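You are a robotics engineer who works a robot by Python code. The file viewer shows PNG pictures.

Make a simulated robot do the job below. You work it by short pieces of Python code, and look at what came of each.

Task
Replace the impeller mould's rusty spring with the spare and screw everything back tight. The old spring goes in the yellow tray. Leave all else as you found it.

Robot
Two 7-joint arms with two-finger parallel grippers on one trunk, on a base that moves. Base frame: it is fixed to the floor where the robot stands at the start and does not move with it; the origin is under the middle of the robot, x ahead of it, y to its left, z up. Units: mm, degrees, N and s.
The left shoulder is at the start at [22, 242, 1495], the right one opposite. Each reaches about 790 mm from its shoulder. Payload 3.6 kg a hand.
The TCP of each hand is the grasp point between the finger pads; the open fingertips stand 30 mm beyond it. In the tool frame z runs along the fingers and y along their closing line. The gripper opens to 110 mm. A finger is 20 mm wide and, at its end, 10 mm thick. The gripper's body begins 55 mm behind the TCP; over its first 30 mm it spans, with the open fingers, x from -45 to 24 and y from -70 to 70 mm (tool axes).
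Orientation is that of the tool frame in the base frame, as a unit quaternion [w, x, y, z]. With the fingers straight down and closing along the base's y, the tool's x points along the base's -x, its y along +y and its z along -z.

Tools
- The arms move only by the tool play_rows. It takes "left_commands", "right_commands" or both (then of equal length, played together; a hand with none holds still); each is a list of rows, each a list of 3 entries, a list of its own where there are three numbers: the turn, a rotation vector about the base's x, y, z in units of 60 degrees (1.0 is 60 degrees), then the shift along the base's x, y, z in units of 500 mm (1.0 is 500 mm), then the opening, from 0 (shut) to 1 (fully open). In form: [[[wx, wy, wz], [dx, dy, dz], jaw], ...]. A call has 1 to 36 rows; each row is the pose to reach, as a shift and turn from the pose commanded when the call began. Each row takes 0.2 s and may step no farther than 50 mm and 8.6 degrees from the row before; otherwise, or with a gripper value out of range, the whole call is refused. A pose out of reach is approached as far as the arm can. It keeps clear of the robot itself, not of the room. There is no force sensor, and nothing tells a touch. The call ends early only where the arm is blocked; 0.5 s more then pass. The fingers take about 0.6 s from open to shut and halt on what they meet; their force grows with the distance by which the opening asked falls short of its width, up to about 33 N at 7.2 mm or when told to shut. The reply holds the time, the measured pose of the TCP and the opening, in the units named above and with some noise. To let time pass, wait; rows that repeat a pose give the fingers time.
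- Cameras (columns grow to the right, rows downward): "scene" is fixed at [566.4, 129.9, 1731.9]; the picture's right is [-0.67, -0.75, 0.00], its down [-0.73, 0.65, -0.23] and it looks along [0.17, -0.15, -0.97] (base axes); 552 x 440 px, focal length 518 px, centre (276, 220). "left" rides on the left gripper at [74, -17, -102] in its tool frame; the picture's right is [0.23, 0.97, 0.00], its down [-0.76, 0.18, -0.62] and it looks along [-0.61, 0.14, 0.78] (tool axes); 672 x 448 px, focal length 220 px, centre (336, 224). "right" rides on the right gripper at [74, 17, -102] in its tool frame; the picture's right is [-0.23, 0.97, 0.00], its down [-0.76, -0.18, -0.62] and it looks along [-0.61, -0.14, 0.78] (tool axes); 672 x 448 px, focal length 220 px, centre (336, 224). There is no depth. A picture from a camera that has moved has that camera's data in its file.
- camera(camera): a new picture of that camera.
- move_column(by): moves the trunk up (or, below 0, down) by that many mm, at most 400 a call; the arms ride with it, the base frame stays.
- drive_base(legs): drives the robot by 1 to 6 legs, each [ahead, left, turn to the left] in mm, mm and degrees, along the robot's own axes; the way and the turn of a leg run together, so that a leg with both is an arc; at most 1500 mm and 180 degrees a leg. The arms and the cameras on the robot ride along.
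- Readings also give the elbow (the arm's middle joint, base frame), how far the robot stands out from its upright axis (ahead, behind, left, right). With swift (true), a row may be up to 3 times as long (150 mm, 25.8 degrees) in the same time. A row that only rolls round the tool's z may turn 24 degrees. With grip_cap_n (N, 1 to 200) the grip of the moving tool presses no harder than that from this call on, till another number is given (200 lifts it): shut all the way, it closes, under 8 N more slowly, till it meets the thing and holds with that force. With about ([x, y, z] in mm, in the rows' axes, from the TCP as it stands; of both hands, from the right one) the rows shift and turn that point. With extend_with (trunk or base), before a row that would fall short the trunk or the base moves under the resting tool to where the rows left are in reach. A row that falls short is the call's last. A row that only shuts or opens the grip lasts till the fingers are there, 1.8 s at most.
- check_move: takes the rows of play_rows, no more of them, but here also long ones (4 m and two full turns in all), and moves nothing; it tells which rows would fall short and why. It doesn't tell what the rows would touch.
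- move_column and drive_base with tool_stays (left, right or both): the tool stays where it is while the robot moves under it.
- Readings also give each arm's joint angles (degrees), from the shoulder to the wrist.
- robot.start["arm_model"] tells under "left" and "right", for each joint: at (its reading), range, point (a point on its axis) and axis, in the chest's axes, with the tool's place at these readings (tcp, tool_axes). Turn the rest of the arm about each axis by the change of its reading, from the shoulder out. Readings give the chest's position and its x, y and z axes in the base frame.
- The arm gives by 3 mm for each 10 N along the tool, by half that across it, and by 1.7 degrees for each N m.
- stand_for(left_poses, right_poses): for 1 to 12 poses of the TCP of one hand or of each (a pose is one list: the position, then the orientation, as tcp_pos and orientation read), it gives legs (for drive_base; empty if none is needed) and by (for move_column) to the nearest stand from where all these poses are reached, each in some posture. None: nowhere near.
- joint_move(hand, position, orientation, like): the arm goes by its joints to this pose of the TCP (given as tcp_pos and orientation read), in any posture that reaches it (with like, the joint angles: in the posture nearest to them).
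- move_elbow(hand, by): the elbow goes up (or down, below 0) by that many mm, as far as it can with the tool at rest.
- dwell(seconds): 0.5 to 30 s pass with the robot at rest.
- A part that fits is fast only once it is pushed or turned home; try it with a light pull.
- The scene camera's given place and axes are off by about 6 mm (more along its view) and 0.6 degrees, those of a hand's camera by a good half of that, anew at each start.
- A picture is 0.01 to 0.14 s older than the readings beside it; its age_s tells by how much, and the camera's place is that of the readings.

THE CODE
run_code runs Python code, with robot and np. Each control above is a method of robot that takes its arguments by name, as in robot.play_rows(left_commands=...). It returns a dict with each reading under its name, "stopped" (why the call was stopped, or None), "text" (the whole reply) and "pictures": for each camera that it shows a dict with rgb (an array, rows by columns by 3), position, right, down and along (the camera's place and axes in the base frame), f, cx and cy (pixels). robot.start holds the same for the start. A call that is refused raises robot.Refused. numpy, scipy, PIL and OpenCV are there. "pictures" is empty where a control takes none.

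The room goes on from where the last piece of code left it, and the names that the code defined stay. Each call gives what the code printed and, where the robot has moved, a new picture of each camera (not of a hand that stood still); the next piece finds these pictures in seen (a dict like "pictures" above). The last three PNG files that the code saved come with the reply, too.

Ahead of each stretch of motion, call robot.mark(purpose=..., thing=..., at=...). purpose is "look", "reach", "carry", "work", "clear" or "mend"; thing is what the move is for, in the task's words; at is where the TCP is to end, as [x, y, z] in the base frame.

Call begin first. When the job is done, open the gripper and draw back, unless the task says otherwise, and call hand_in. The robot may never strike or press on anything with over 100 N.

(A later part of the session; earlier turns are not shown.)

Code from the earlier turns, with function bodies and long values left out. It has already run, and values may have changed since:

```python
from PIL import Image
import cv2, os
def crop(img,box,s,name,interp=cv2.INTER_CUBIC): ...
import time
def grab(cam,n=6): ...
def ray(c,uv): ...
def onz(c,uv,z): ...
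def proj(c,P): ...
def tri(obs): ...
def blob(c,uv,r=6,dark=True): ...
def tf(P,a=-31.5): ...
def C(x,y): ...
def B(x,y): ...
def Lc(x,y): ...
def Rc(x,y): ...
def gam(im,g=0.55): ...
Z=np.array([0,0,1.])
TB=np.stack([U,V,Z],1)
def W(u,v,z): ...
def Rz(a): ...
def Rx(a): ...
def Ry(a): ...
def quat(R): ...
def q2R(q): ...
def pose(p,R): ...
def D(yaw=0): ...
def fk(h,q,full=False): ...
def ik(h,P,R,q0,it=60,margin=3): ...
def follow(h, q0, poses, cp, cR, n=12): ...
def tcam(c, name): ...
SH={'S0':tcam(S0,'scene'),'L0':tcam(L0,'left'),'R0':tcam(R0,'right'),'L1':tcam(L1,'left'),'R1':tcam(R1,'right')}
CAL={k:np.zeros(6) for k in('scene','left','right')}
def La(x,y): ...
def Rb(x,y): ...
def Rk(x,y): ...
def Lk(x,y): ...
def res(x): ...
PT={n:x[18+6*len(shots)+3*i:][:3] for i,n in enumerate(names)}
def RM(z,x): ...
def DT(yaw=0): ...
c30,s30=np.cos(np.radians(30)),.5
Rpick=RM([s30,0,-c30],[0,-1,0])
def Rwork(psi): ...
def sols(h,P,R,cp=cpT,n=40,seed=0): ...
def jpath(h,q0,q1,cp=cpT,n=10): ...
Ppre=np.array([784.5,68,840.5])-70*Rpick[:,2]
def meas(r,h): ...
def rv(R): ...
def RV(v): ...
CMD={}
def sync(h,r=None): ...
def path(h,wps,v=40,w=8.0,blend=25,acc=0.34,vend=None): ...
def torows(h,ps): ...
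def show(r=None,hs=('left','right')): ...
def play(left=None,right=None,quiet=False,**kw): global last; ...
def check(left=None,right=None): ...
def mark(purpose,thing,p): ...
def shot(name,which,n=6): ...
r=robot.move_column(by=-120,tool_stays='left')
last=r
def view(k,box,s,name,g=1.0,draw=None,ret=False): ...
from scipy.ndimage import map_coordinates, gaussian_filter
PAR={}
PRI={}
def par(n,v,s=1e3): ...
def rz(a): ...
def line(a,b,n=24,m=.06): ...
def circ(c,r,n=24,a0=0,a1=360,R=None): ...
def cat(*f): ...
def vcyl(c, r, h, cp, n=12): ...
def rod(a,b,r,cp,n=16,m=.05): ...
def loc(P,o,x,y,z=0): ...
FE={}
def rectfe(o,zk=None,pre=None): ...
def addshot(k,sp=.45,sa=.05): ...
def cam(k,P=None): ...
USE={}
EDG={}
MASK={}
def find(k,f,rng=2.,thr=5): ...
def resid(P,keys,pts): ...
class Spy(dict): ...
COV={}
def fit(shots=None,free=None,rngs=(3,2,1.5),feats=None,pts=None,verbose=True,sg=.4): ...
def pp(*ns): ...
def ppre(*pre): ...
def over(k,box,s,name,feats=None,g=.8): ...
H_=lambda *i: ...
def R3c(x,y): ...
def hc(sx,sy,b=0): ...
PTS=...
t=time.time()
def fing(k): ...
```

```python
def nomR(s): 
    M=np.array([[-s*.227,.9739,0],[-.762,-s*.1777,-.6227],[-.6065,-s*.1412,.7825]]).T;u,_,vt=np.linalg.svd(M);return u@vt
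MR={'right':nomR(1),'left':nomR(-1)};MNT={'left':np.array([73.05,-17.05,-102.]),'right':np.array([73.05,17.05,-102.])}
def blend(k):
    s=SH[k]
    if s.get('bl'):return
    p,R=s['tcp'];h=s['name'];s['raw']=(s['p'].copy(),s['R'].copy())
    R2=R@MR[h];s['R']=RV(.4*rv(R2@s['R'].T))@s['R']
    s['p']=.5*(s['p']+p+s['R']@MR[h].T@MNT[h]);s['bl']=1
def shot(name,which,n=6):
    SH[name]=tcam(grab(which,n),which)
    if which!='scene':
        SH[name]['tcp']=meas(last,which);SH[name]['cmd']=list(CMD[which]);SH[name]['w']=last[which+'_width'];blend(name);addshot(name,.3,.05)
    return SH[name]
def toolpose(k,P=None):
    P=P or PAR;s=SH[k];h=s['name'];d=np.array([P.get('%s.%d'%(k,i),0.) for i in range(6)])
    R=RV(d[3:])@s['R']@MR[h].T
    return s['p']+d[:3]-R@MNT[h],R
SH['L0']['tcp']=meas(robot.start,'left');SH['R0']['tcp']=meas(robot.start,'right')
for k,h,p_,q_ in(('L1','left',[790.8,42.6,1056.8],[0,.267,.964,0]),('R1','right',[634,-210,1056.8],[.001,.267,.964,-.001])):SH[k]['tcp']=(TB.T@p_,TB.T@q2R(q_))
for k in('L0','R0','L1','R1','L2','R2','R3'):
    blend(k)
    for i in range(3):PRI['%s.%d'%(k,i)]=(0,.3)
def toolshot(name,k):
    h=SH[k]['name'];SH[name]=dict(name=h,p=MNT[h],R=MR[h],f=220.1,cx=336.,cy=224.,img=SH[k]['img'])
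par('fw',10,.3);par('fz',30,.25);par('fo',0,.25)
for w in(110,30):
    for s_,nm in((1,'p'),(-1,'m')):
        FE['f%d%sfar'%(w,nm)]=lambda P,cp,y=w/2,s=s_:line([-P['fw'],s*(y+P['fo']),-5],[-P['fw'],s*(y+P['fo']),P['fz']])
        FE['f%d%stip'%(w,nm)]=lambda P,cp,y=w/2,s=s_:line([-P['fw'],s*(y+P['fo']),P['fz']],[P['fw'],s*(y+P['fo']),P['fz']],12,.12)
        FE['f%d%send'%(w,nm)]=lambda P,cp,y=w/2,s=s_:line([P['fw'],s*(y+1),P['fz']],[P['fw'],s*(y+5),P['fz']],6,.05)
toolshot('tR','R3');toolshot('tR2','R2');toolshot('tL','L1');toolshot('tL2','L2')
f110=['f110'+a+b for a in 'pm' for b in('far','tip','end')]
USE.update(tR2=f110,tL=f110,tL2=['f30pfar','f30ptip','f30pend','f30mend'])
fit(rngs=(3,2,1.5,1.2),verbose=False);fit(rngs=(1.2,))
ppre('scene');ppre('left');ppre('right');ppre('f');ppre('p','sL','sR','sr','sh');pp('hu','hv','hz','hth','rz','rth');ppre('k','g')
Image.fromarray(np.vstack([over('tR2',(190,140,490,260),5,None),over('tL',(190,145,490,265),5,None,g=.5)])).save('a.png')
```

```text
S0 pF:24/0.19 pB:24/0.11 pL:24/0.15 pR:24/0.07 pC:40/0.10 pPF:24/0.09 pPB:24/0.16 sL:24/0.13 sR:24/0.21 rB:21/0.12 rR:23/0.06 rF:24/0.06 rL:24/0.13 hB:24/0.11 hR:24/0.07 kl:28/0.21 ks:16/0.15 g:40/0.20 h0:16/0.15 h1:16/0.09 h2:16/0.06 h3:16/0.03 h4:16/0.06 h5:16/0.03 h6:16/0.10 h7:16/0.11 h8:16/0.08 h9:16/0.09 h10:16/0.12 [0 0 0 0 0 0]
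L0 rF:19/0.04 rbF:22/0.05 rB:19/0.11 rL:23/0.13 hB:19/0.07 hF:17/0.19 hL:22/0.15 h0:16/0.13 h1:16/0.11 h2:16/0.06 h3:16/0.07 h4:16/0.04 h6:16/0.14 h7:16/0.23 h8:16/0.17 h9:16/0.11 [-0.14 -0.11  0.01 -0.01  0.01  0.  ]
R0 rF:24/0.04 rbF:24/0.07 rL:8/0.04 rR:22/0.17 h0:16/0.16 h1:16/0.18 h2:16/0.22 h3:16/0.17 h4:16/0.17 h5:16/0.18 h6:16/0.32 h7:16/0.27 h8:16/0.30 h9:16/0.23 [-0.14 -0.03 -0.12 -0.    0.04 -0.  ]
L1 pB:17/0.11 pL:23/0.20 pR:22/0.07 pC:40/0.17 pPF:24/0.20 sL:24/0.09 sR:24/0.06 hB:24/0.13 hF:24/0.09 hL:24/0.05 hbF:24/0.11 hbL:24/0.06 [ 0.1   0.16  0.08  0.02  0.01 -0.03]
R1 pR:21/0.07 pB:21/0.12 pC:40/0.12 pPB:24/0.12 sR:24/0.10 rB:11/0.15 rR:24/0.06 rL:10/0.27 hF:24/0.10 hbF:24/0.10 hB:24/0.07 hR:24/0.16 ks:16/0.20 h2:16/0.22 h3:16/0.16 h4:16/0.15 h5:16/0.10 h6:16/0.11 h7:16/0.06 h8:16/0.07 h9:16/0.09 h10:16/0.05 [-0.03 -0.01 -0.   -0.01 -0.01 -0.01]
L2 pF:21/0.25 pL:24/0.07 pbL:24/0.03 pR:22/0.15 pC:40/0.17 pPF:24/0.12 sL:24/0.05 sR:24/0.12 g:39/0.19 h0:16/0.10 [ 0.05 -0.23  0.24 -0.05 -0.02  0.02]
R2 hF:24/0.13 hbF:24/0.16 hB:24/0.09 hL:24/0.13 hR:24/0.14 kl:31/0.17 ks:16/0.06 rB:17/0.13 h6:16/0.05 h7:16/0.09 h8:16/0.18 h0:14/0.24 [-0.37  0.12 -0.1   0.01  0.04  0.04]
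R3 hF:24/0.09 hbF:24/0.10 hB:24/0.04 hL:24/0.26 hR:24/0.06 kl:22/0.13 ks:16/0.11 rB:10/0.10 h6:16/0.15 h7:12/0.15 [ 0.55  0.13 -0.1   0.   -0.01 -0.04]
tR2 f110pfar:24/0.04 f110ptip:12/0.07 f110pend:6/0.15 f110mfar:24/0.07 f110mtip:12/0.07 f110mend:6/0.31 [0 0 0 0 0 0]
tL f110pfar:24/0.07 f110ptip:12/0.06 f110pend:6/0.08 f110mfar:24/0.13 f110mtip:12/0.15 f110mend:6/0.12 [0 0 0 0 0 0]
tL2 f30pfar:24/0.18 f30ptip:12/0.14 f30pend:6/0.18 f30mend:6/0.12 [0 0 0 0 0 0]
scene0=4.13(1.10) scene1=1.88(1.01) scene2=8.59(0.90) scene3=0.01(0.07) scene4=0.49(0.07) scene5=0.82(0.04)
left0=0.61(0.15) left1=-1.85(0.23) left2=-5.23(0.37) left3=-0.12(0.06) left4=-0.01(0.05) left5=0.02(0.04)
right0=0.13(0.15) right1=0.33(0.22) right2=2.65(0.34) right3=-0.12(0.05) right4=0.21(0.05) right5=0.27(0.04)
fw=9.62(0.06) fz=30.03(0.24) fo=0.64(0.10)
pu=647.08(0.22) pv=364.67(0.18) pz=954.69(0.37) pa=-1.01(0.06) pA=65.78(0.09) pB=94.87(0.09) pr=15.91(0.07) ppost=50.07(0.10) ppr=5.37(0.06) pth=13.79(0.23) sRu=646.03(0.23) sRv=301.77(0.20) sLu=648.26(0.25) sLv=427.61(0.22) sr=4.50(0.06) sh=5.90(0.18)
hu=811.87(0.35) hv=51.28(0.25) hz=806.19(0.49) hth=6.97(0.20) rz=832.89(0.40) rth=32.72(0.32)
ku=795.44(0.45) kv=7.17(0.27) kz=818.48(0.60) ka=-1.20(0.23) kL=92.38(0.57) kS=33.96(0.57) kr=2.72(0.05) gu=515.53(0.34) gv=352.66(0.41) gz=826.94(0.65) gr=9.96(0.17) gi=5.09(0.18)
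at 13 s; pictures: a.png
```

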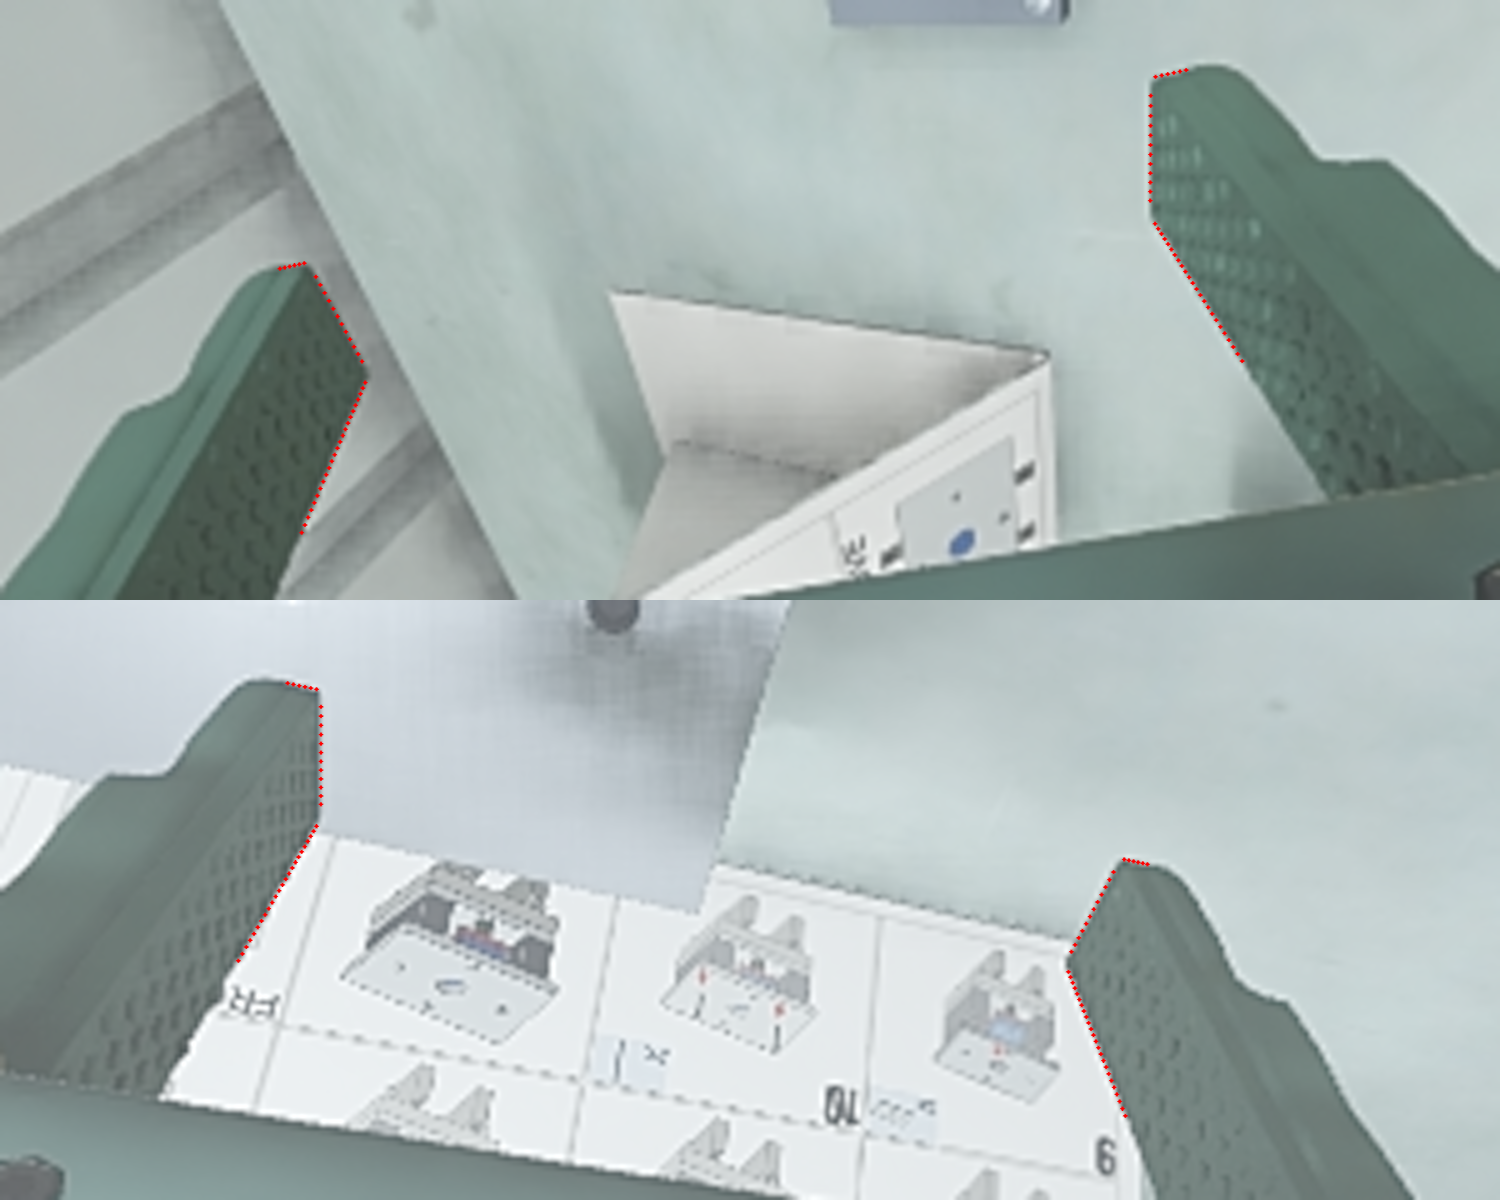

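```python
def resync(h,k,wt=1.):
    p,R=toolpose(k);CMD[h][0]=CMD[h][0]+wt*(p-CMD[h][0]);CMD[h][1]=RV(wt*rv(R@CMD[h][1].T))@CMD[h][1]
resync('right','R3')
Rp=Rz(-1.1)@Rpick
Kg=loc(PAR,'k',0,61)
Pg=Kg-24.5*Rp[:,2];print(Kg,Pg)
mark('reach','hex key',Pg)
play(right=path('right',[(Pg-14*Rp[:,2],Rp,11.5)],v=25))
shot('R4','right',10)
USE['R4']=['hF','hbF','hB','hR','kl','ks']
MASK['R4']=[[(270,170),(300,160),(350,160),(400,200),(400,300),(270,300)]]
fit(rngs=(2,1.2),verbose=False);ppre('k');print(toolpose('R4')[0]-CMD['right'][0],rv(toolpose('R4')[1]@CMD['right'][1].T))
view('R4',(240,0,400,260),5,'a.png',.6);over('R4',(240,0,400,260),5,'b.png');
```

```text
[796.72  68.16 818.48] [784.48  68.39 839.69]
t 14.2 rows 5
right at [777.78  70.12 852.3 ] err [0.3  1.59 0.48] rot [ 0.09  0.39 -0.17] w 12.0 q [ 33  30 -61  71  35 -56 -24] el [ 460.  -68. 1139.]
ku=795.42(0.40) kv=7.50(0.23) kz=819.10(0.53) ka=-1.17(0.18) kL=92.26(0.56) kS=33.87(0.54) kr=2.73(0.04)
[ 0.59  0.3  -0.36] [ 0.06  0.42 -0.19]
at 14 s; pictures: scene, right, a.png, b.png
```

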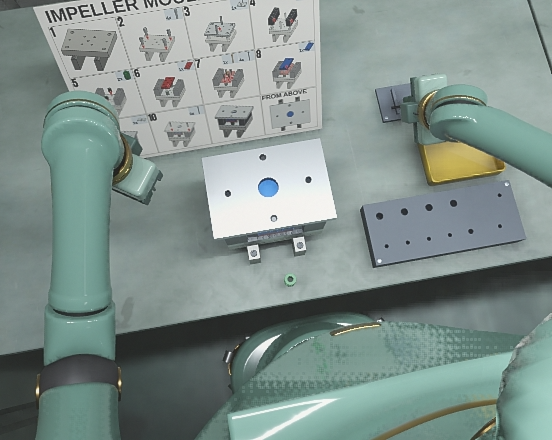

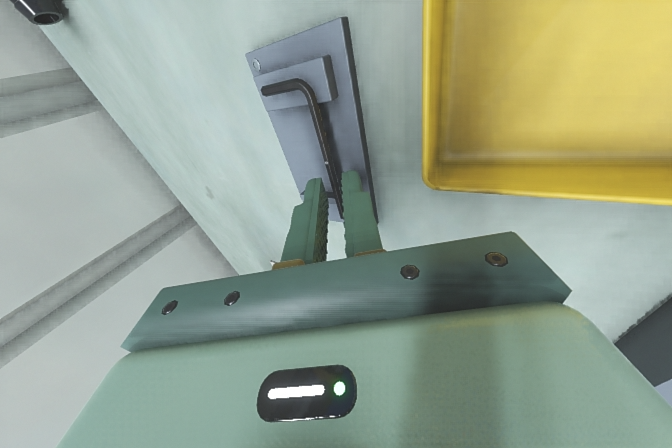

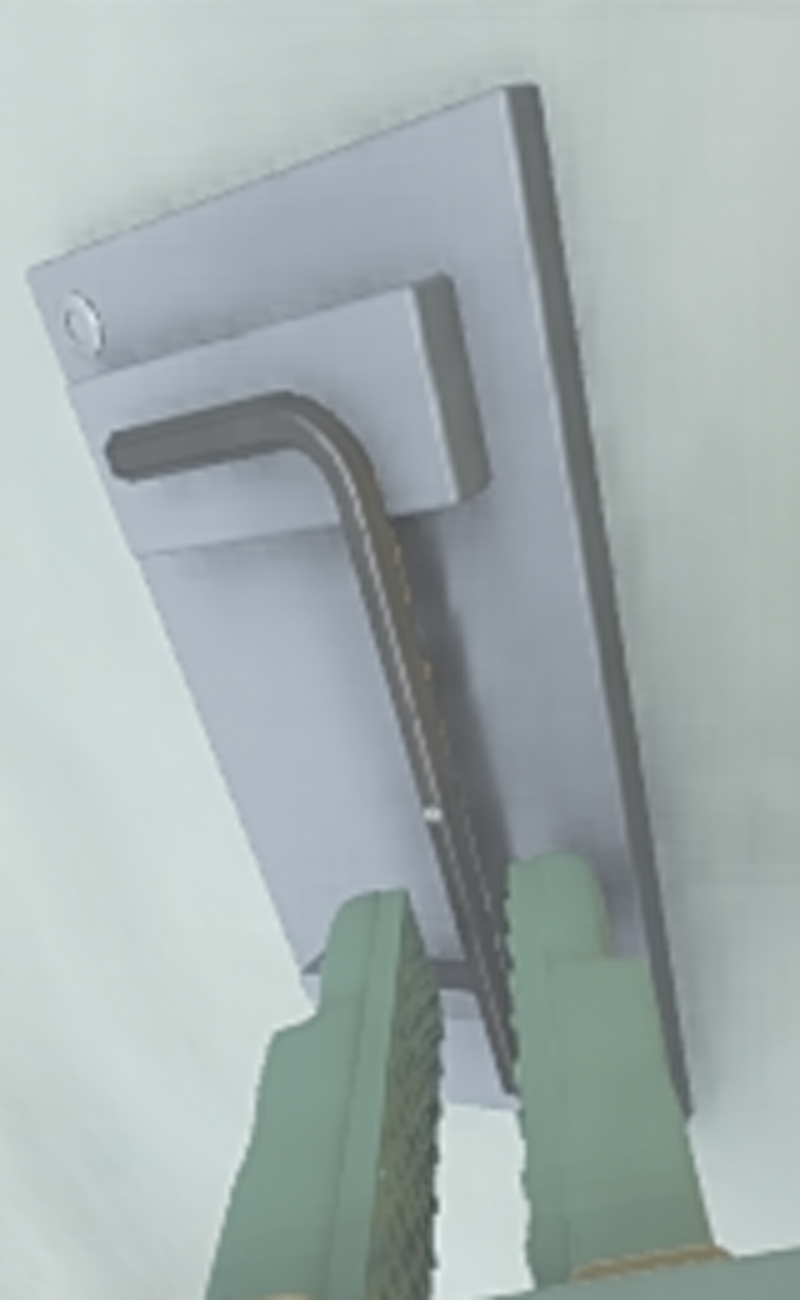

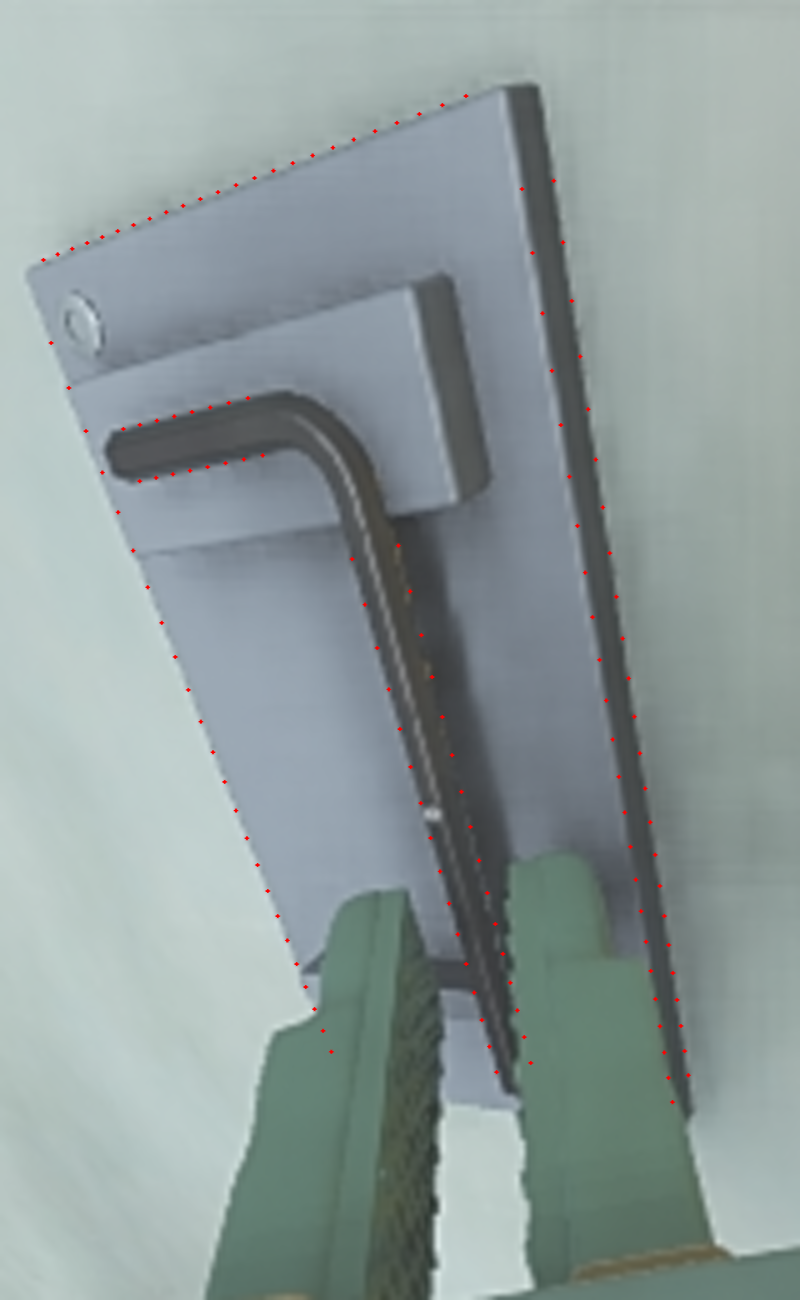

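```python
for k in SH:
    if k+'.0' in PAR:
        for i in range(3):PRI['%s.%d'%(k,i)]=(0,.4)
_addshot=addshot
def addshot(k,sp=.4,sa=.07):_addshot(k,.4,.07)
fit(rngs=(1.2,),verbose=False);resync('right','R4')
Kg=loc(PAR,'k',0,61);Pg=Kg-24.3*Rp[:,2];print(Kg)
zt=Rp[:,2]
ps=[(Pg-8*zt,Rp,11.5),(Pg-3*zt,Rp,11.5),(Pg-1*zt,Rp,11),(Pg-.5*zt,Rp,8),(Pg,Rp,7),(Pg,Rp,0),(Pg,Rp,0)]
play(right=ps)
shot('R5','right',8)
view('R5',(240,0,400,260),5,'a.png',.6);
```

```text
[796.66  68.47 819.1 ]
t 16.4 rows 7
right at [784.48  69.89 840.7 ] err [-0.03  1.18  0.55] rot [-0.06 -0.1  -0.09] w 4.0 q [ 34  28 -62  66  34 -52 -25] el [ 466.  -58. 1137.]
at 16 s; pictures: scene, right, a.png
```

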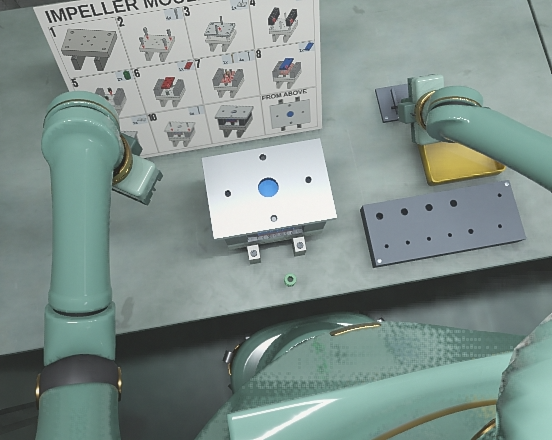

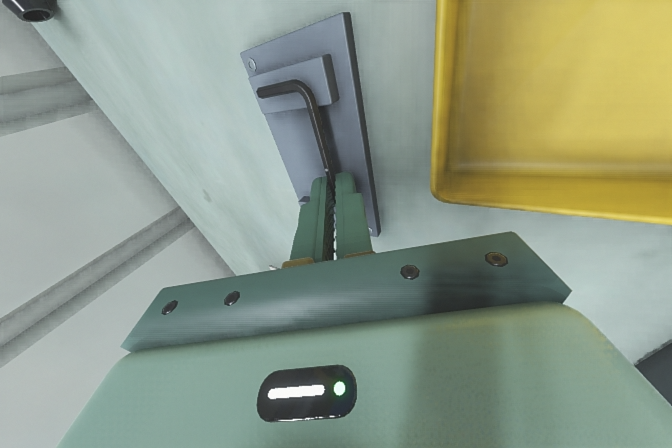

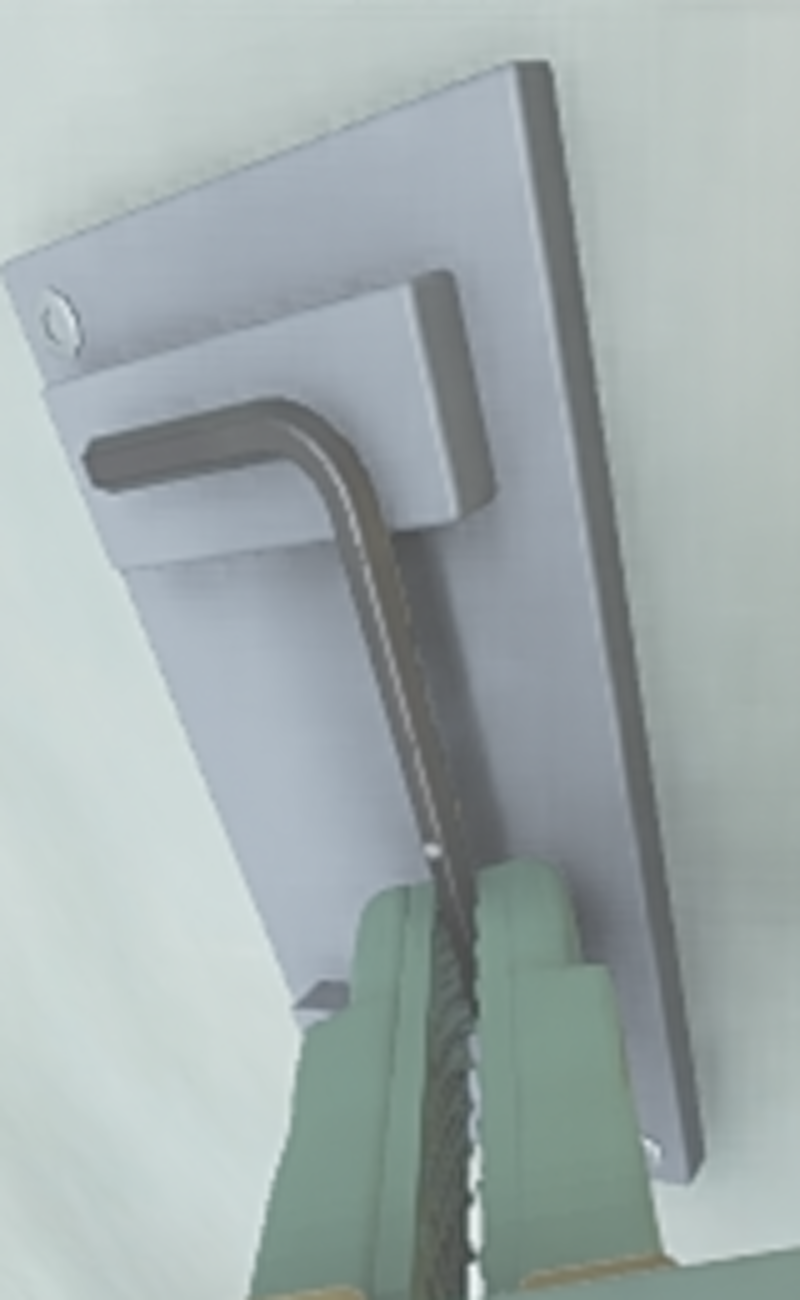

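```python
USE['R5']=['hF','hbF','hB','hR'];MASK['R5']=[[(270,170),(300,160),(350,160),(400,200),(400,300),(270,300)]]
fit(rngs=(2,1.2),verbose=False)
p5,R5_=toolpose('R5');print(p5-CMD['right'][0],rv(R5_@CMD['right'][1].T))
PICK=(p5.copy(),R5_.copy(),[c.copy() if hasattr(c,'copy') else c for c in CMD['right']])
K0=R5_.T@(loc(PAR,'k',0,0)-p5);KR=R5_.T@rz(PAR['ka']);print(K0,KR)
KN=np.stack([[0,-c30,s30],[-1,0,0],np.cross([0,-c30,s30],[-1,0,0])],1)
for n,v,s_ in(('Kx',K0[0],.7),('Ky',0,.15),('Kz',K0[2],.7),('Ka',0,2),('Kb',0,.3),('Kc',0,1)):par(n,v,s_)
def keyT(P): return np.array([P['Kx'],P['Ky'],P['Kz']]),RV([P['Ka'],P['Kb'],P['Kc']])@KN
def keyW(P,k):
    o,R=keyT(P)
    if k is None:return o,R
    p,Rt=toolpose(k,P);return p+Rt@o,Rt@R
def keyfe(k):
    t=k or 'T'
    def kl(P,cp):
        o,R=keyW(P,k);return rod(o+10*R[:,1],o+48*R[:,1],P['kr'],cp)
    def ks(P,cp):
        o,R=keyW(P,k);return rod(o+9*R[:,0],o+(P['kS']-3)*R[:,0],P['kr'],cp,12)
    def kt(P,cp):
        o,R=keyW(P,k);c=o+P['kS']*R[:,0];d=R[:,0];w=cp-c;sgn=np.sign(w@d);w=w-d*(w@d);w/=np.linalg.norm(w);w*=-sgn
        return circ(c,P['kr']-.3,6,-45,45,np.stack([w,np.cross(d,w),d],1))
    FE['Kl'+t]=kl;FE['Ks'+t]=ks;FE['Kt'+t]=kt
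    return ['Kl'+t,'Ks'+t,'Kt'+t]
def tipTool(): 
    o,R=keyT(PAR);return o+PAR['kS']*R[:,0]
def keypose(tip,psi):
    # tool pose that puts the key's tip at tip, short leg straight down; long leg points to heading psi-90
    o,Rk_=keyT(PAR);e2=Rz(psi)@[0,-1,0];Rw=np.stack([-Z,e2,np.cross(-Z,e2)],1)
    R=Rw@Rk_.T;return np.array(tip,float)-R@tipTool(),R
def scr(s): return np.array([PAR['s'+s+'u'],PAR['s'+s+'v'],PAR['pz']+PAR['sh']])
resync('right','R5',.7)
P1,R1w=keypose(scr('R')+[0,0,14],55)
p0=CMD['right'][0];Rmid=RV(.75*rv(R1w@Rp.T))@Rp
pr=path('right',[(p0+[0,0,35],Rp,0),([705,150,1000],Rmid,0),(P1+[0,0,22],R1w,0),(P1,R1w,0)],v=35,w=7.5)
def sim(h,ps,every=2,pt=None):
    q=np.array(last[h+'_joint angles'],float);cp=TB.T@np.array(last['chest position']);cR=TB.T@np.array(last['chest axes']).T
    for i,(p,R,j) in enumerate(ps):
        q,e=ik(h,cR.T@(p-cp),cR.T@R,q)
        if i%every==0 or i==len(ps)-1:print(i,p.round(0),'' if pt is None else (p+R@pt).round(0),'cam',(p+R@MNT[h]).round(0),q.round(0),round(e,1))
sim('right',pr,pt=tipTool());check(right=pr)
```

```text
[-0.43  0.52  1.31] [-0.08 -0.11 -0.1 ]
[61.41  0.14 25.6 ] [[-0.   -1.    0.  ]
 [-0.87 -0.   -0.5 ]
 [ 0.5  -0.   -0.87]]
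0 [784.  69. 853.] [830.   7. 831.] cam [717.  -3. 932.] [ 34.  29. -61.  69.  35. -55. -25.] 0.0
2 [779.  75. 885.] [818.  11. 855.] cam [709.   2. 961.] [ 34.  32. -58.  78.  43. -63. -20.] 0.0
4 [768.  86. 902.] [793.  23. 859.] cam [692.  13. 972.] [ 32.  33. -54.  82.  52. -68. -11.] 0.0
6 [757.  97. 919.] [768.  39. 864.] cam [675.  26. 984.] [ 31.  34. -50.  85.  61. -71.  -2.] 0.0
8 [746. 108. 936.] [743.  60. 872.] cam [658.  41. 996.] [ 29.  35. -46.  89.  68. -72.   7.] 0.0
10 [735. 119. 953.] [719.  84. 882.] cam [ 641.   57. 1010.] [ 27.  37. -43.  92.  74. -72.  17.] 0.0
12 [724. 130. 970.] [697. 111. 897.] cam [ 625.   75. 1026.] [ 24.  38. -39.  96.  78. -70.  27.] 0.0
14 [713. 141. 987.] [678. 140. 915.] cam [ 610.   94. 1043.] [ 20.  39. -36. 100.  81. -66.  37.] 0.0
16 [ 703.  160. 1004.] [663. 177. 937.] cam [ 597.  120. 1062.] [ 16.  38. -33. 105.  80. -62.  48.] 0.0
18 [ 694.  200. 1022.] [653. 235. 963.] cam [ 588.  168. 1083.] [ 12.  33. -31. 110.  72. -59.  64.] 0.0
20 [ 685.  240. 1038.] [647. 290. 989.] cam [ 580.  215. 1103.] [  8.  26. -30. 113.  62. -57.  79.] 0.0
22 [ 684.  248. 1022.] [646. 302. 975.] cam [ 578.  225. 1087.] [  6.  23. -30. 111.  60. -53.  78.] 0.2
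right every row is in reach
at 16 s; pictures: scene
```

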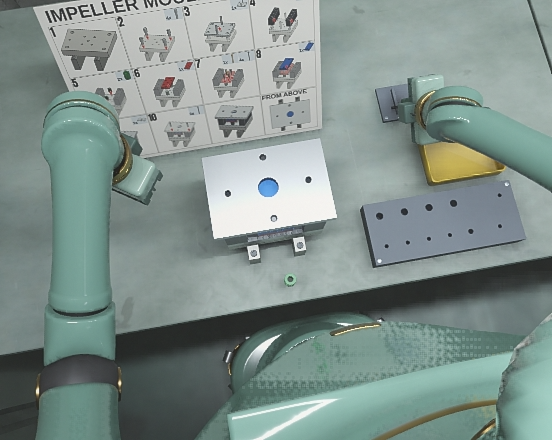

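```python
pr=path('right',[(p0+[0,0,35],Rp,0),([705,150,1015],Rmid,0),(P1+[0,0,18],R1w,0),(P1,R1w,0)],v=35,w=7.5)
mark('carry','hex key',P1)
play(right=pr);show(hs=('left',))
shot('R6','right',12);shot('L3','left',8);shot('S3','scene',6)
kf=keyfe('R6')
def around(k,P,r):
    u,v=proj(cam(k),P);return (int(u-r),int(v-r),int(u+r),int(v+r))
c0=scr('R')+[0,0,14]
Image.fromarray(np.hstack([view('R6',around('R6',c0,50),8,None,.6),over('R6',around('R6',c0,50),8,None,kf+['sR'])])).save('a.png')
Image.fromarray(np.hstack([over('L3',around('L3',c0,50),8,None,kf+['sR']),over('S3',around('S3',c0,50),8,None,kf+['sR'])])).save('b.png')
```

```text
t 21.6 rows 23
right at [ 684.68  248.45 1021.4 ] err [ 1.02 -0.   -0.25] rot [-0.36 -0.01 -0.2 ] w 4.0 q [  7  23 -30 111  60 -53  78] el [ 352.  -47. 1086.]
left at [ 668.51  562.49 1010.8 ] err [-0.37 -0.93  0.9 ] rot [0. 0. 0.] w 29.9 q [  18   17  -12  105   92 -159   52] el [ 408.  631. 1096.]
at 22 s; pictures: scene, right, a.png, b.png
```

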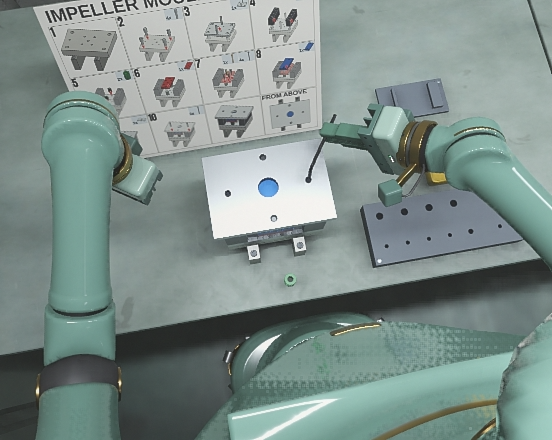

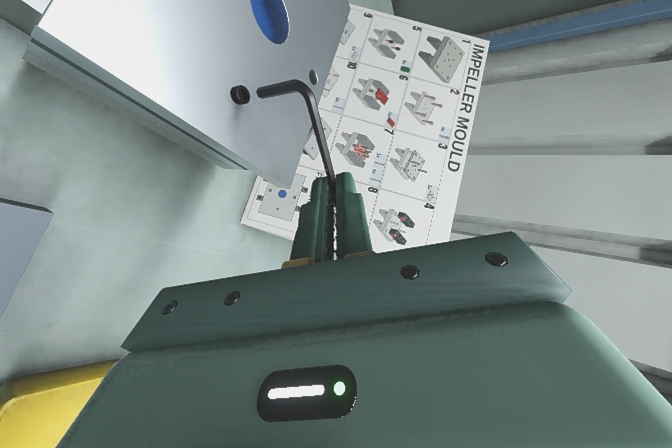

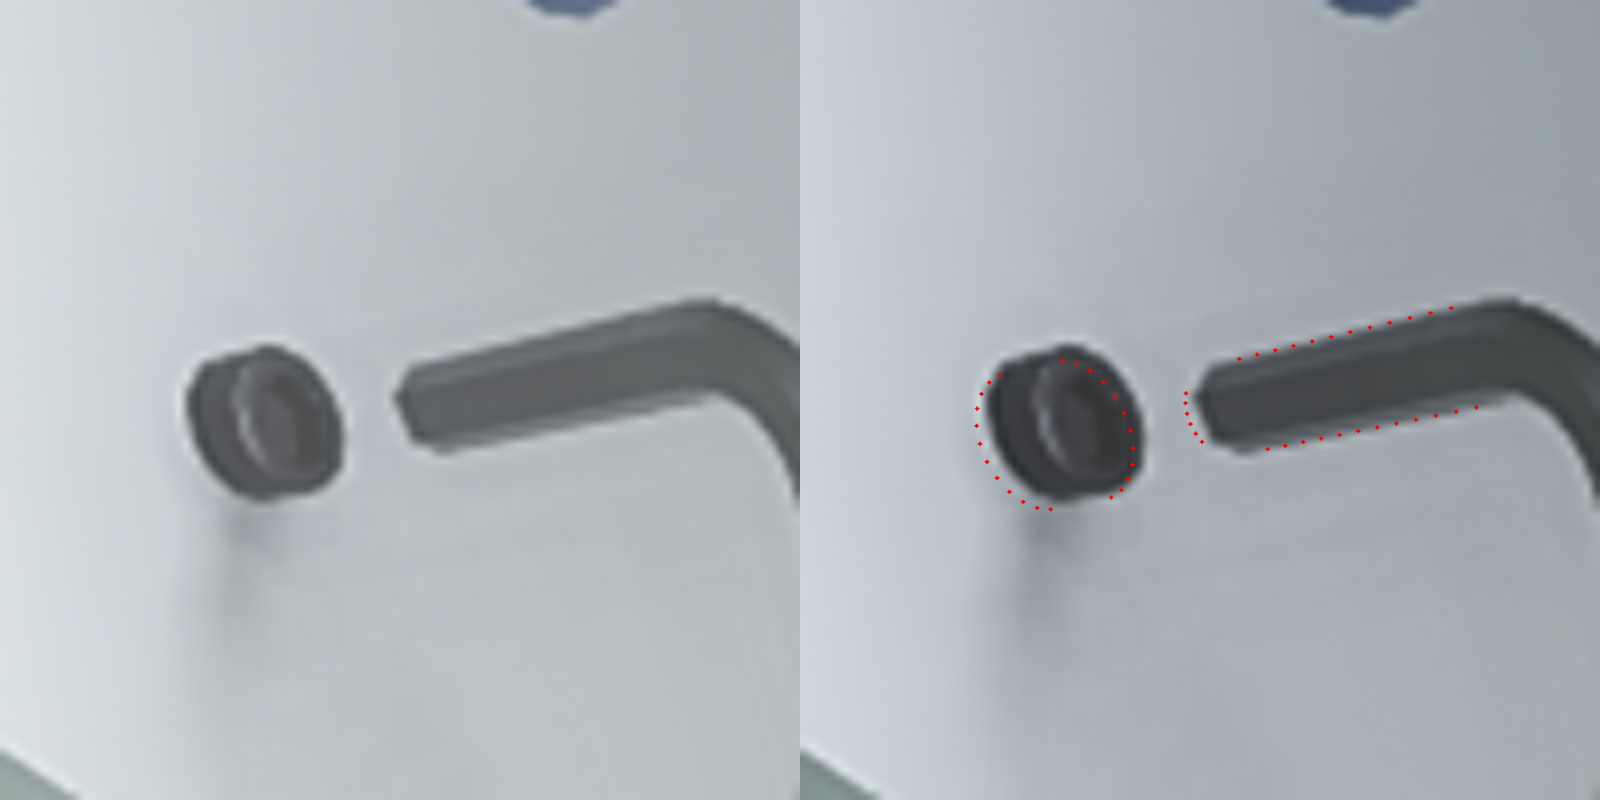

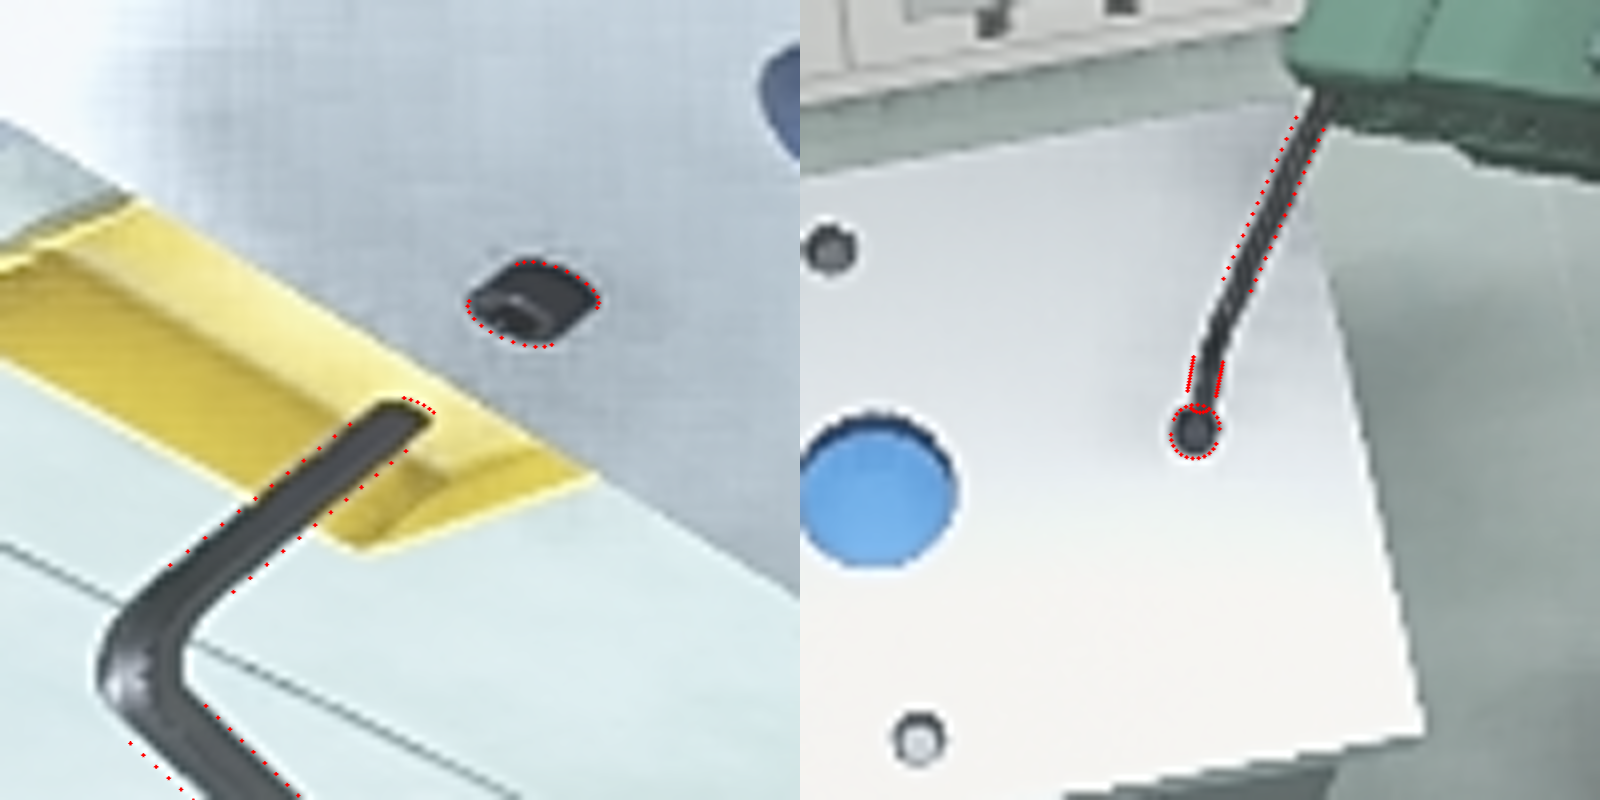

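```python
USE['R6']=kf+['sR','pR','pbR','pB','pC','pPB','pF'];MASK['R6']=[[(290,210),(312,172),(352,168),(375,200),(400,300),(270,300)]]
USE['L3']=kf+['pF','pL','pbL','pR','pC','pPF','sL','sR','g'];USE['S3']=['KlR6']
fit(rngs=(2.5,1.5,1.2),verbose=False);fit(shots=['R6','L3','S3'],free=[],rngs=(1.2,)) if False else None
def rep(*shots):
    for k in shots:
        keys=[(k,f) for f in USE[k]];rs=resid(PAR,keys,[])
        print(k,' '.join('%s:%d/%.2f'%(f,len(r),np.median(np.abs(r)) if len(r) else 0) for (kk,f),r in zip(keys,rs)),np.array([PAR.get('%s.%d'%(k,i),0) for i in range(6)]))
rep('R6','L3','S3');ppre('K','k');ppre('p','sL','sR','sr','sh');ppre('right','left')
o,Rk_=keyW(PAR,'R6');print('tip-screw',o+PAR['kS']*Rk_[:,0]-scr('R'),'axis',Rk_[:,0]*57.3)
def rect(k,c,half,s,lo=None,hi=None,col=False):
    # top view (u up, v left) of plane z=c[2]
    n=int(2*half*s);a=half-(np.arange(n)+.5)/s
    Uu,Vv=np.meshgrid(a,a,indexing='ij');X=np.stack([c[0]+Uu,c[1]+Vv,0*Uu+c[2]],-1)
    uv=(proj(cam(k),X.reshape(-1,3)).reshape(n,n,2)-.5).astype(np.float32)
    im=cv2.remap(SH[k]['img'],uv[...,0],uv[...,1],cv2.INTER_CUBIC)
    if col:return np.clip(im,0,255).astype(np.uint8)
    g=im.mean(2);m=np.hypot(Uu,Vv)<3.8
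    lo=np.percentile(g[m],1)-2 if lo is None else lo;hi=np.percentile(g[m],97)+3 if hi is None else hi
    return np.repeat((255*np.clip((g-lo)/(hi-lo),0,1)).astype(np.uint8)[...,None],3,2)
Image.fromarray(np.vstack([np.hstack([rect(k,scr('R'),6,30) for k in('R6','R1','L1','S0')]),np.hstack([rect(k,scr('L'),6,30) for k in('L1','L2','L3','S0')])])).save('a.png')
```

```text
R6 KlR6:31/0.16 KsR6:24/0.14 KtR6:6/0.07 sR:24/0.16 pR:19/0.06 pbR:22/0.03 pB:23/0.09 pC:24/0.11 pPB:24/0.08 pF:0/0.00 [-0.02 -0.54 -0.29 -0.05  0.03  0.01]
L3 KlR6:31/0.51 KsR6:24/0.15 KtR6:6/0.05 pF:21/0.30 pL:24/0.10 pbL:24/0.03 pR:22/0.11 pC:40/0.17 pPF:24/0.05 sL:24/0.12 sR:24/0.11 g:39/0.18 [ 0.13 -0.42  0.16  0.02 -0.03 -0.01]
S3 KlR6:32/0.19 [0 0 0 0 0 0]
ku=795.54(0.40) kv=7.58(0.24) kz=819.49(0.50) ka=-1.10(0.18) kL=92.26(0.56) kS=32.91(0.17) kr=2.67(0.03) Kx=61.39(0.17) Ky=0.11(0.12) Kz=25.74(0.36) Ka=0.40(0.40) Kb=-0.00(0.25) Kc=-0.15(0.24)
pu=647.07(0.21) pv=364.95(0.18) pz=955.36(0.30) pa=-1.00(0.05) pA=65.74(0.08) pB=94.89(0.09) pr=15.90(0.06) ppost=50.07(0.09) ppr=5.37(0.05) pth=13.79(0.15) sRu=645.98(0.21) sRv=302.02(0.19) sLu=648.18(0.23) sLv=427.86(0.22) sr=4.53(0.05) sh=5.84(0.13)
left0=0.63(0.14) left1=-1.72(0.21) left2=-5.61(0.33) left3=-0.15(0.05) left4=-0.01(0.05) left5=0.00(0.03) right0=0.09(0.14) right1=0.47(0.18) right2=2.27(0.29) right3=-0.16(0.05) right4=0.22(0.05) right5=0.24(0.04)
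tip-screw [ 0.79 -0.94 14.44] axis [ -0.17  -0.86 -57.29]
at 22 s; pictures: a.png
```

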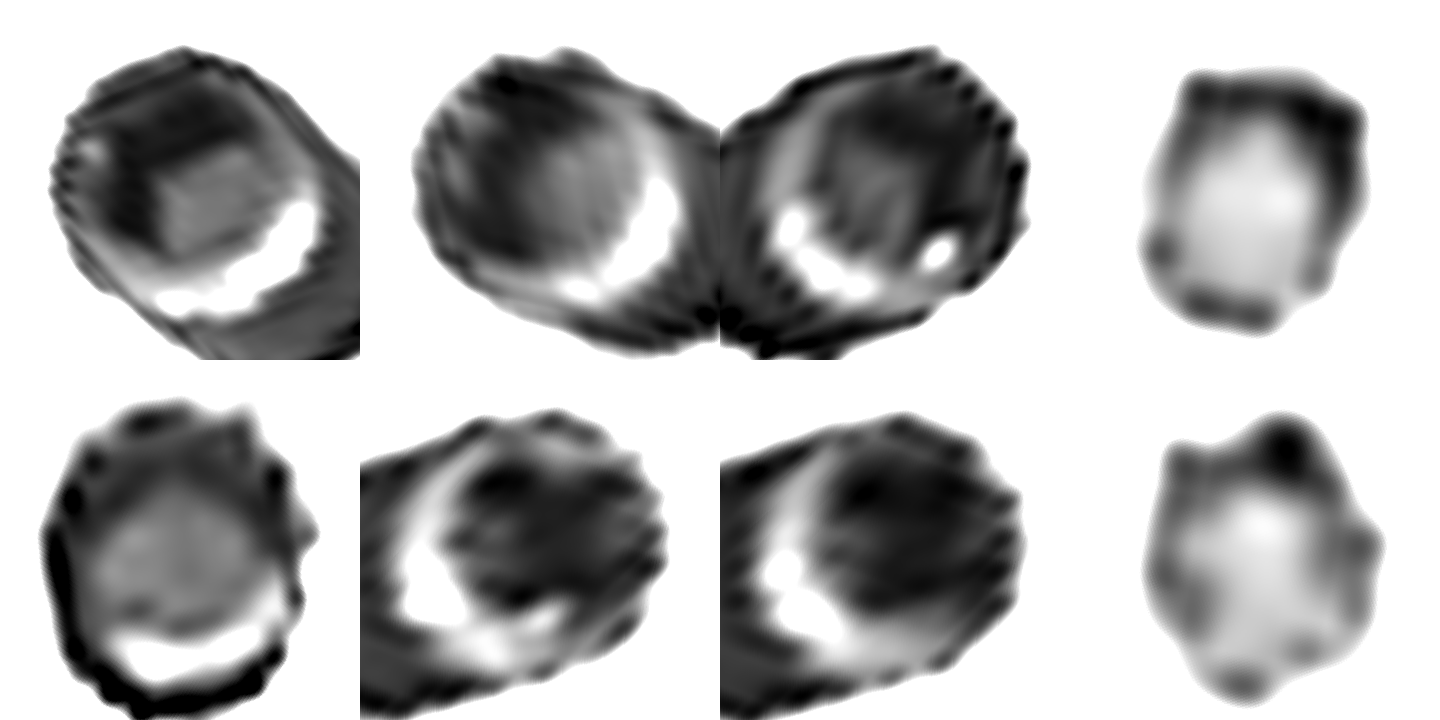

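```python
def hexfit(k,c,angs=np.arange(-30,30,3.),rin=3.5,af=5.2,dep=3.,offs=(-.3,0,.3),ss=5,blur=.6):
    cc=cam(k);u,v=proj(cc,c);r=14;x0,y0=int(u)-r,int(v)-r
    g=(np.arange(2*r*ss)+.5)/ss;X,Y=np.meshgrid(x0+g,y0+g)
    d=cc['along']+cc['right']*((X-cc['cx'])/cc['f'])[...,None]+cc['down']*((Y-cc['cy'])/cc['f'])[...,None]
    T=cc['position']+d*((c[2]-cc['position'][2])/d[...,2])[...,None];s=d[...,:2]/-d[...,2:]
    img=SH[k]['img'][y0:y0+2*r,x0:x0+2*r].mean(2)
    dn=lambda m:gaussian_filter(m.astype(float).reshape(2*r,ss,2*r,ss).mean((1,3)),blur)
    T0=(T-c)[...,:2];m=np.hypot(*np.moveaxis(T0.reshape(2*r,ss,2*r,ss,2).mean((1,3)),-1,0))<rin
    out=[]
    for a in angs:
        n=np.stack([np.cos(np.radians(a+30+60*np.arange(6))),np.sin(np.radians(a+30+60*np.arange(6)))],1);best=(1e9,)
        for ou in offs:
          for ov in offs:
            q=(T0-[ou,ov])@n.T;ins=(q<af/2).all(-1);sn=s@n.T
            t=np.where(sn>1e-6,(af/2-q)/np.maximum(sn,1e-6),1e9);wall=t.argmin(-1);fl=t.min(-1)>dep
            Bs=[~ins,(~ins)*T0[...,0],(~ins)*T0[...,1],ins&fl]+[ins&~fl&(wall==i) for i in range(6)]
            Bm=np.stack([dn(b)[m] for b in Bs],1);y=img[m];mu=y.mean()
            co=np.linalg.solve(Bm.T@Bm+.02*np.eye(10),Bm.T@(y-mu));e=np.sqrt(((Bm@co-y+mu)**2).mean())
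            if e<best[0]:best=(e,ou,ov)
        out.append((a,)+best)
    return np.array(out)
for k,s_,ri in(('R6','R',3.3),('R6','R',2.8),('R1','R',3.2),('L1','R',3.2),('L1','L',3.2),('L3','L',3.2)):
    o=hexfit(k,scr(s_),rin=ri);print(k,s_,o[o[:,1].argmin()],o[:,1])
```

```text
R6 R [-6.   2.1 -0.3  0. ] [2.32 2.28 2.28 2.22 2.22 2.2  2.18 2.13 2.1  2.14 2.13 2.19 2.21 2.24 2.28 2.3  2.29 2.3  2.32 2.35]
R6 R [0.   1.16 0.   0.  ] [1.77 1.72 1.71 1.61 1.59 1.5  1.43 1.33 1.26 1.21 1.16 1.22 1.29 1.37 1.48 1.57 1.63 1.69 1.72 1.78]
R1 R [-15.     3.24   0.3   -0.3 ] [3.43 3.39 3.31 3.27 3.24 3.24 3.28 3.31 3.35 3.42 3.53 3.61 3.58 3.5  3.54 3.45 3.25 3.46 3.46 3.43]
L1 R [ 9.    6.06 -0.3   0.  ] [7.43 7.43 7.39 7.32 7.15 7.17 7.06 7.02 7.07 7.06 6.91 6.3  6.07 6.06 6.11 6.29 6.76 7.1  7.37 7.44]
L1 L [6.   1.66 0.   0.  ] [1.74 1.79 1.83 1.83 1.82 1.77 1.72 1.78 1.76 1.75 1.72 1.68 1.66 1.7  1.69 1.66 1.67 1.67 1.7  1.68]
L3 L [-21.     4.94   0.     0.3 ] [5.11 4.99 5.   4.94 4.95 5.   5.15 5.09 5.23 5.09 5.17 5.49 5.6  5.53 5.51 5.5  5.24 5.22 5.22 5.13]
at 22 s; pictures: none, as the robot has not moved
```

```python
resync('right','R6')
Pa,Ra=keypose(scr('R')+[0,0,2],29)
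pr=path('right',[keypose(scr('R')+[0,0,9],40)+(0,),(Pa,Ra,0)],v=15,w=6)
turn=[keypose(scr('R')+[0,0,-3],a)+(0,) for a in np.arange(29,100,5)]
sim('right',pr+turn,3);check(right=pr+turn)
mark('work','right screw',Pa)
play(right=pr)
nK=6
def keylook(s,left=True):
    global nK
    nK+=1;k='R%d'%nK;l='Lk%d'%nK
    shot(k,'right',8);kf=keyfe(k)
    USE[k]=kf[:2]+['s'+s,'pR','pB','pL','pF','pC','pPB','pPF'];MASK[k]=[[(290,210),(312,172),(352,168),(375,200),(385,245),(672,230),(672,448),(0,448),(0,300),(270,260)]]
    ks=[k]
    if left: shot(l,'left',6);USE[l]=kf[1:2]+['pF','pL','pbL','pC','pPF','sL','sR'];ks.append(l)
    fit(shots=ks,free=lambda n:'.' in n,rngs=(2.5,1.2),verbose=False);rep(*ks)
    o,Rk_=keyW(PAR,k);print(k,'tip-screw',o+PAR['kS']*Rk_[:,0]-scr(s),'axis',Rk_[:,0]*57.3,'psi',np.degrees(np.arctan2(Rk_[1,1],Rk_[0,1]))+90,'pose err',toolpose(k)[0]-CMD['right'][0])
    c0=scr(s)+[0,0,8]
    Image.fromarray(np.vstack([np.hstack([view(q,around(q,c0,36),10,None,.6),over(q,around(q,c0,36),10,None,kf+['s'+s])]) for q in ks])).save('a.png')
    return k
k=keylook('R')
```

```text
0 [ 682.  247. 1021.]  cam [ 576.  227. 1087.] [  5.  23. -30. 112.  57. -53.  80.] 0.0
3 [ 668.  241. 1015.]  cam [ 559.  246. 1080.] [ -6.  13. -24. 117.  36. -53.  89.] 0.0
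6 [ 656.  237. 1009.]  cam [ 551.  262. 1074.] [-14.   4. -21. 119.  21. -50.  93.] 0.0
9 [ 667.  240. 1004.]  cam [ 559.  246. 1069.] [ -6.  14. -25. 115.  35. -49.  89.] 0.0
12 [ 682.  248. 1004.]  cam [ 576.  226. 1069.] [  7.  25. -34. 108.  57. -46.  78.] 0.0
15 [ 695.  259. 1004.]  cam [ 598.  210. 1069.] [ 20.  30. -43.  99.  84. -48.  58.] 0.0
18 [ 705.  273. 1004.]  cam [ 624.  201. 1069.] [ 29.  27. -46.  87. 106. -60.  41.] 0.0
21 [ 710.  289. 1004.]  cam [ 651.  199. 1069.] [ 37.  20. -49.  72. 120. -77.  32.] 0.0
right every row is in reach
t 23.4 rows 7
right at [ 654.59  238.23 1008.3 ] err [-1.47  0.81 -0.28] rot [ 0.45 -0.13  0.02] w 4.0 q [-14   4 -21 119  21 -50  92] el [ 244.   50. 1066.]
R7 KlR7:31/0.25 KsR7:24/0.17 sR:14/0.58 pR:15/0.67 pB:12/0.20 pL:0/0.00 pF:5/0.10 pC:1/0.85 pPB:21/0.36 pPF:0/0.00 [ 0.13 -0.35 -0.48 -0.04  0.02 -0.03]
Lk7 KsR7:24/0.22 pF:21/0.53 pL:24/0.05 pbL:24/0.08 pC:40/0.13 pPF:24/0.16 sL:24/0.10 sR:20/0.14 [ 0.18 -0.43  0.16  0.01 -0.01  0.05]
R7 tip-screw [-0.92  0.88  1.88] axis [  0.11   0.34 -57.3 ] psi 29.021926164031548 pose err [-0.98  0.62 -0.48]
at 23 s; pictures: scene, right, a.png
```

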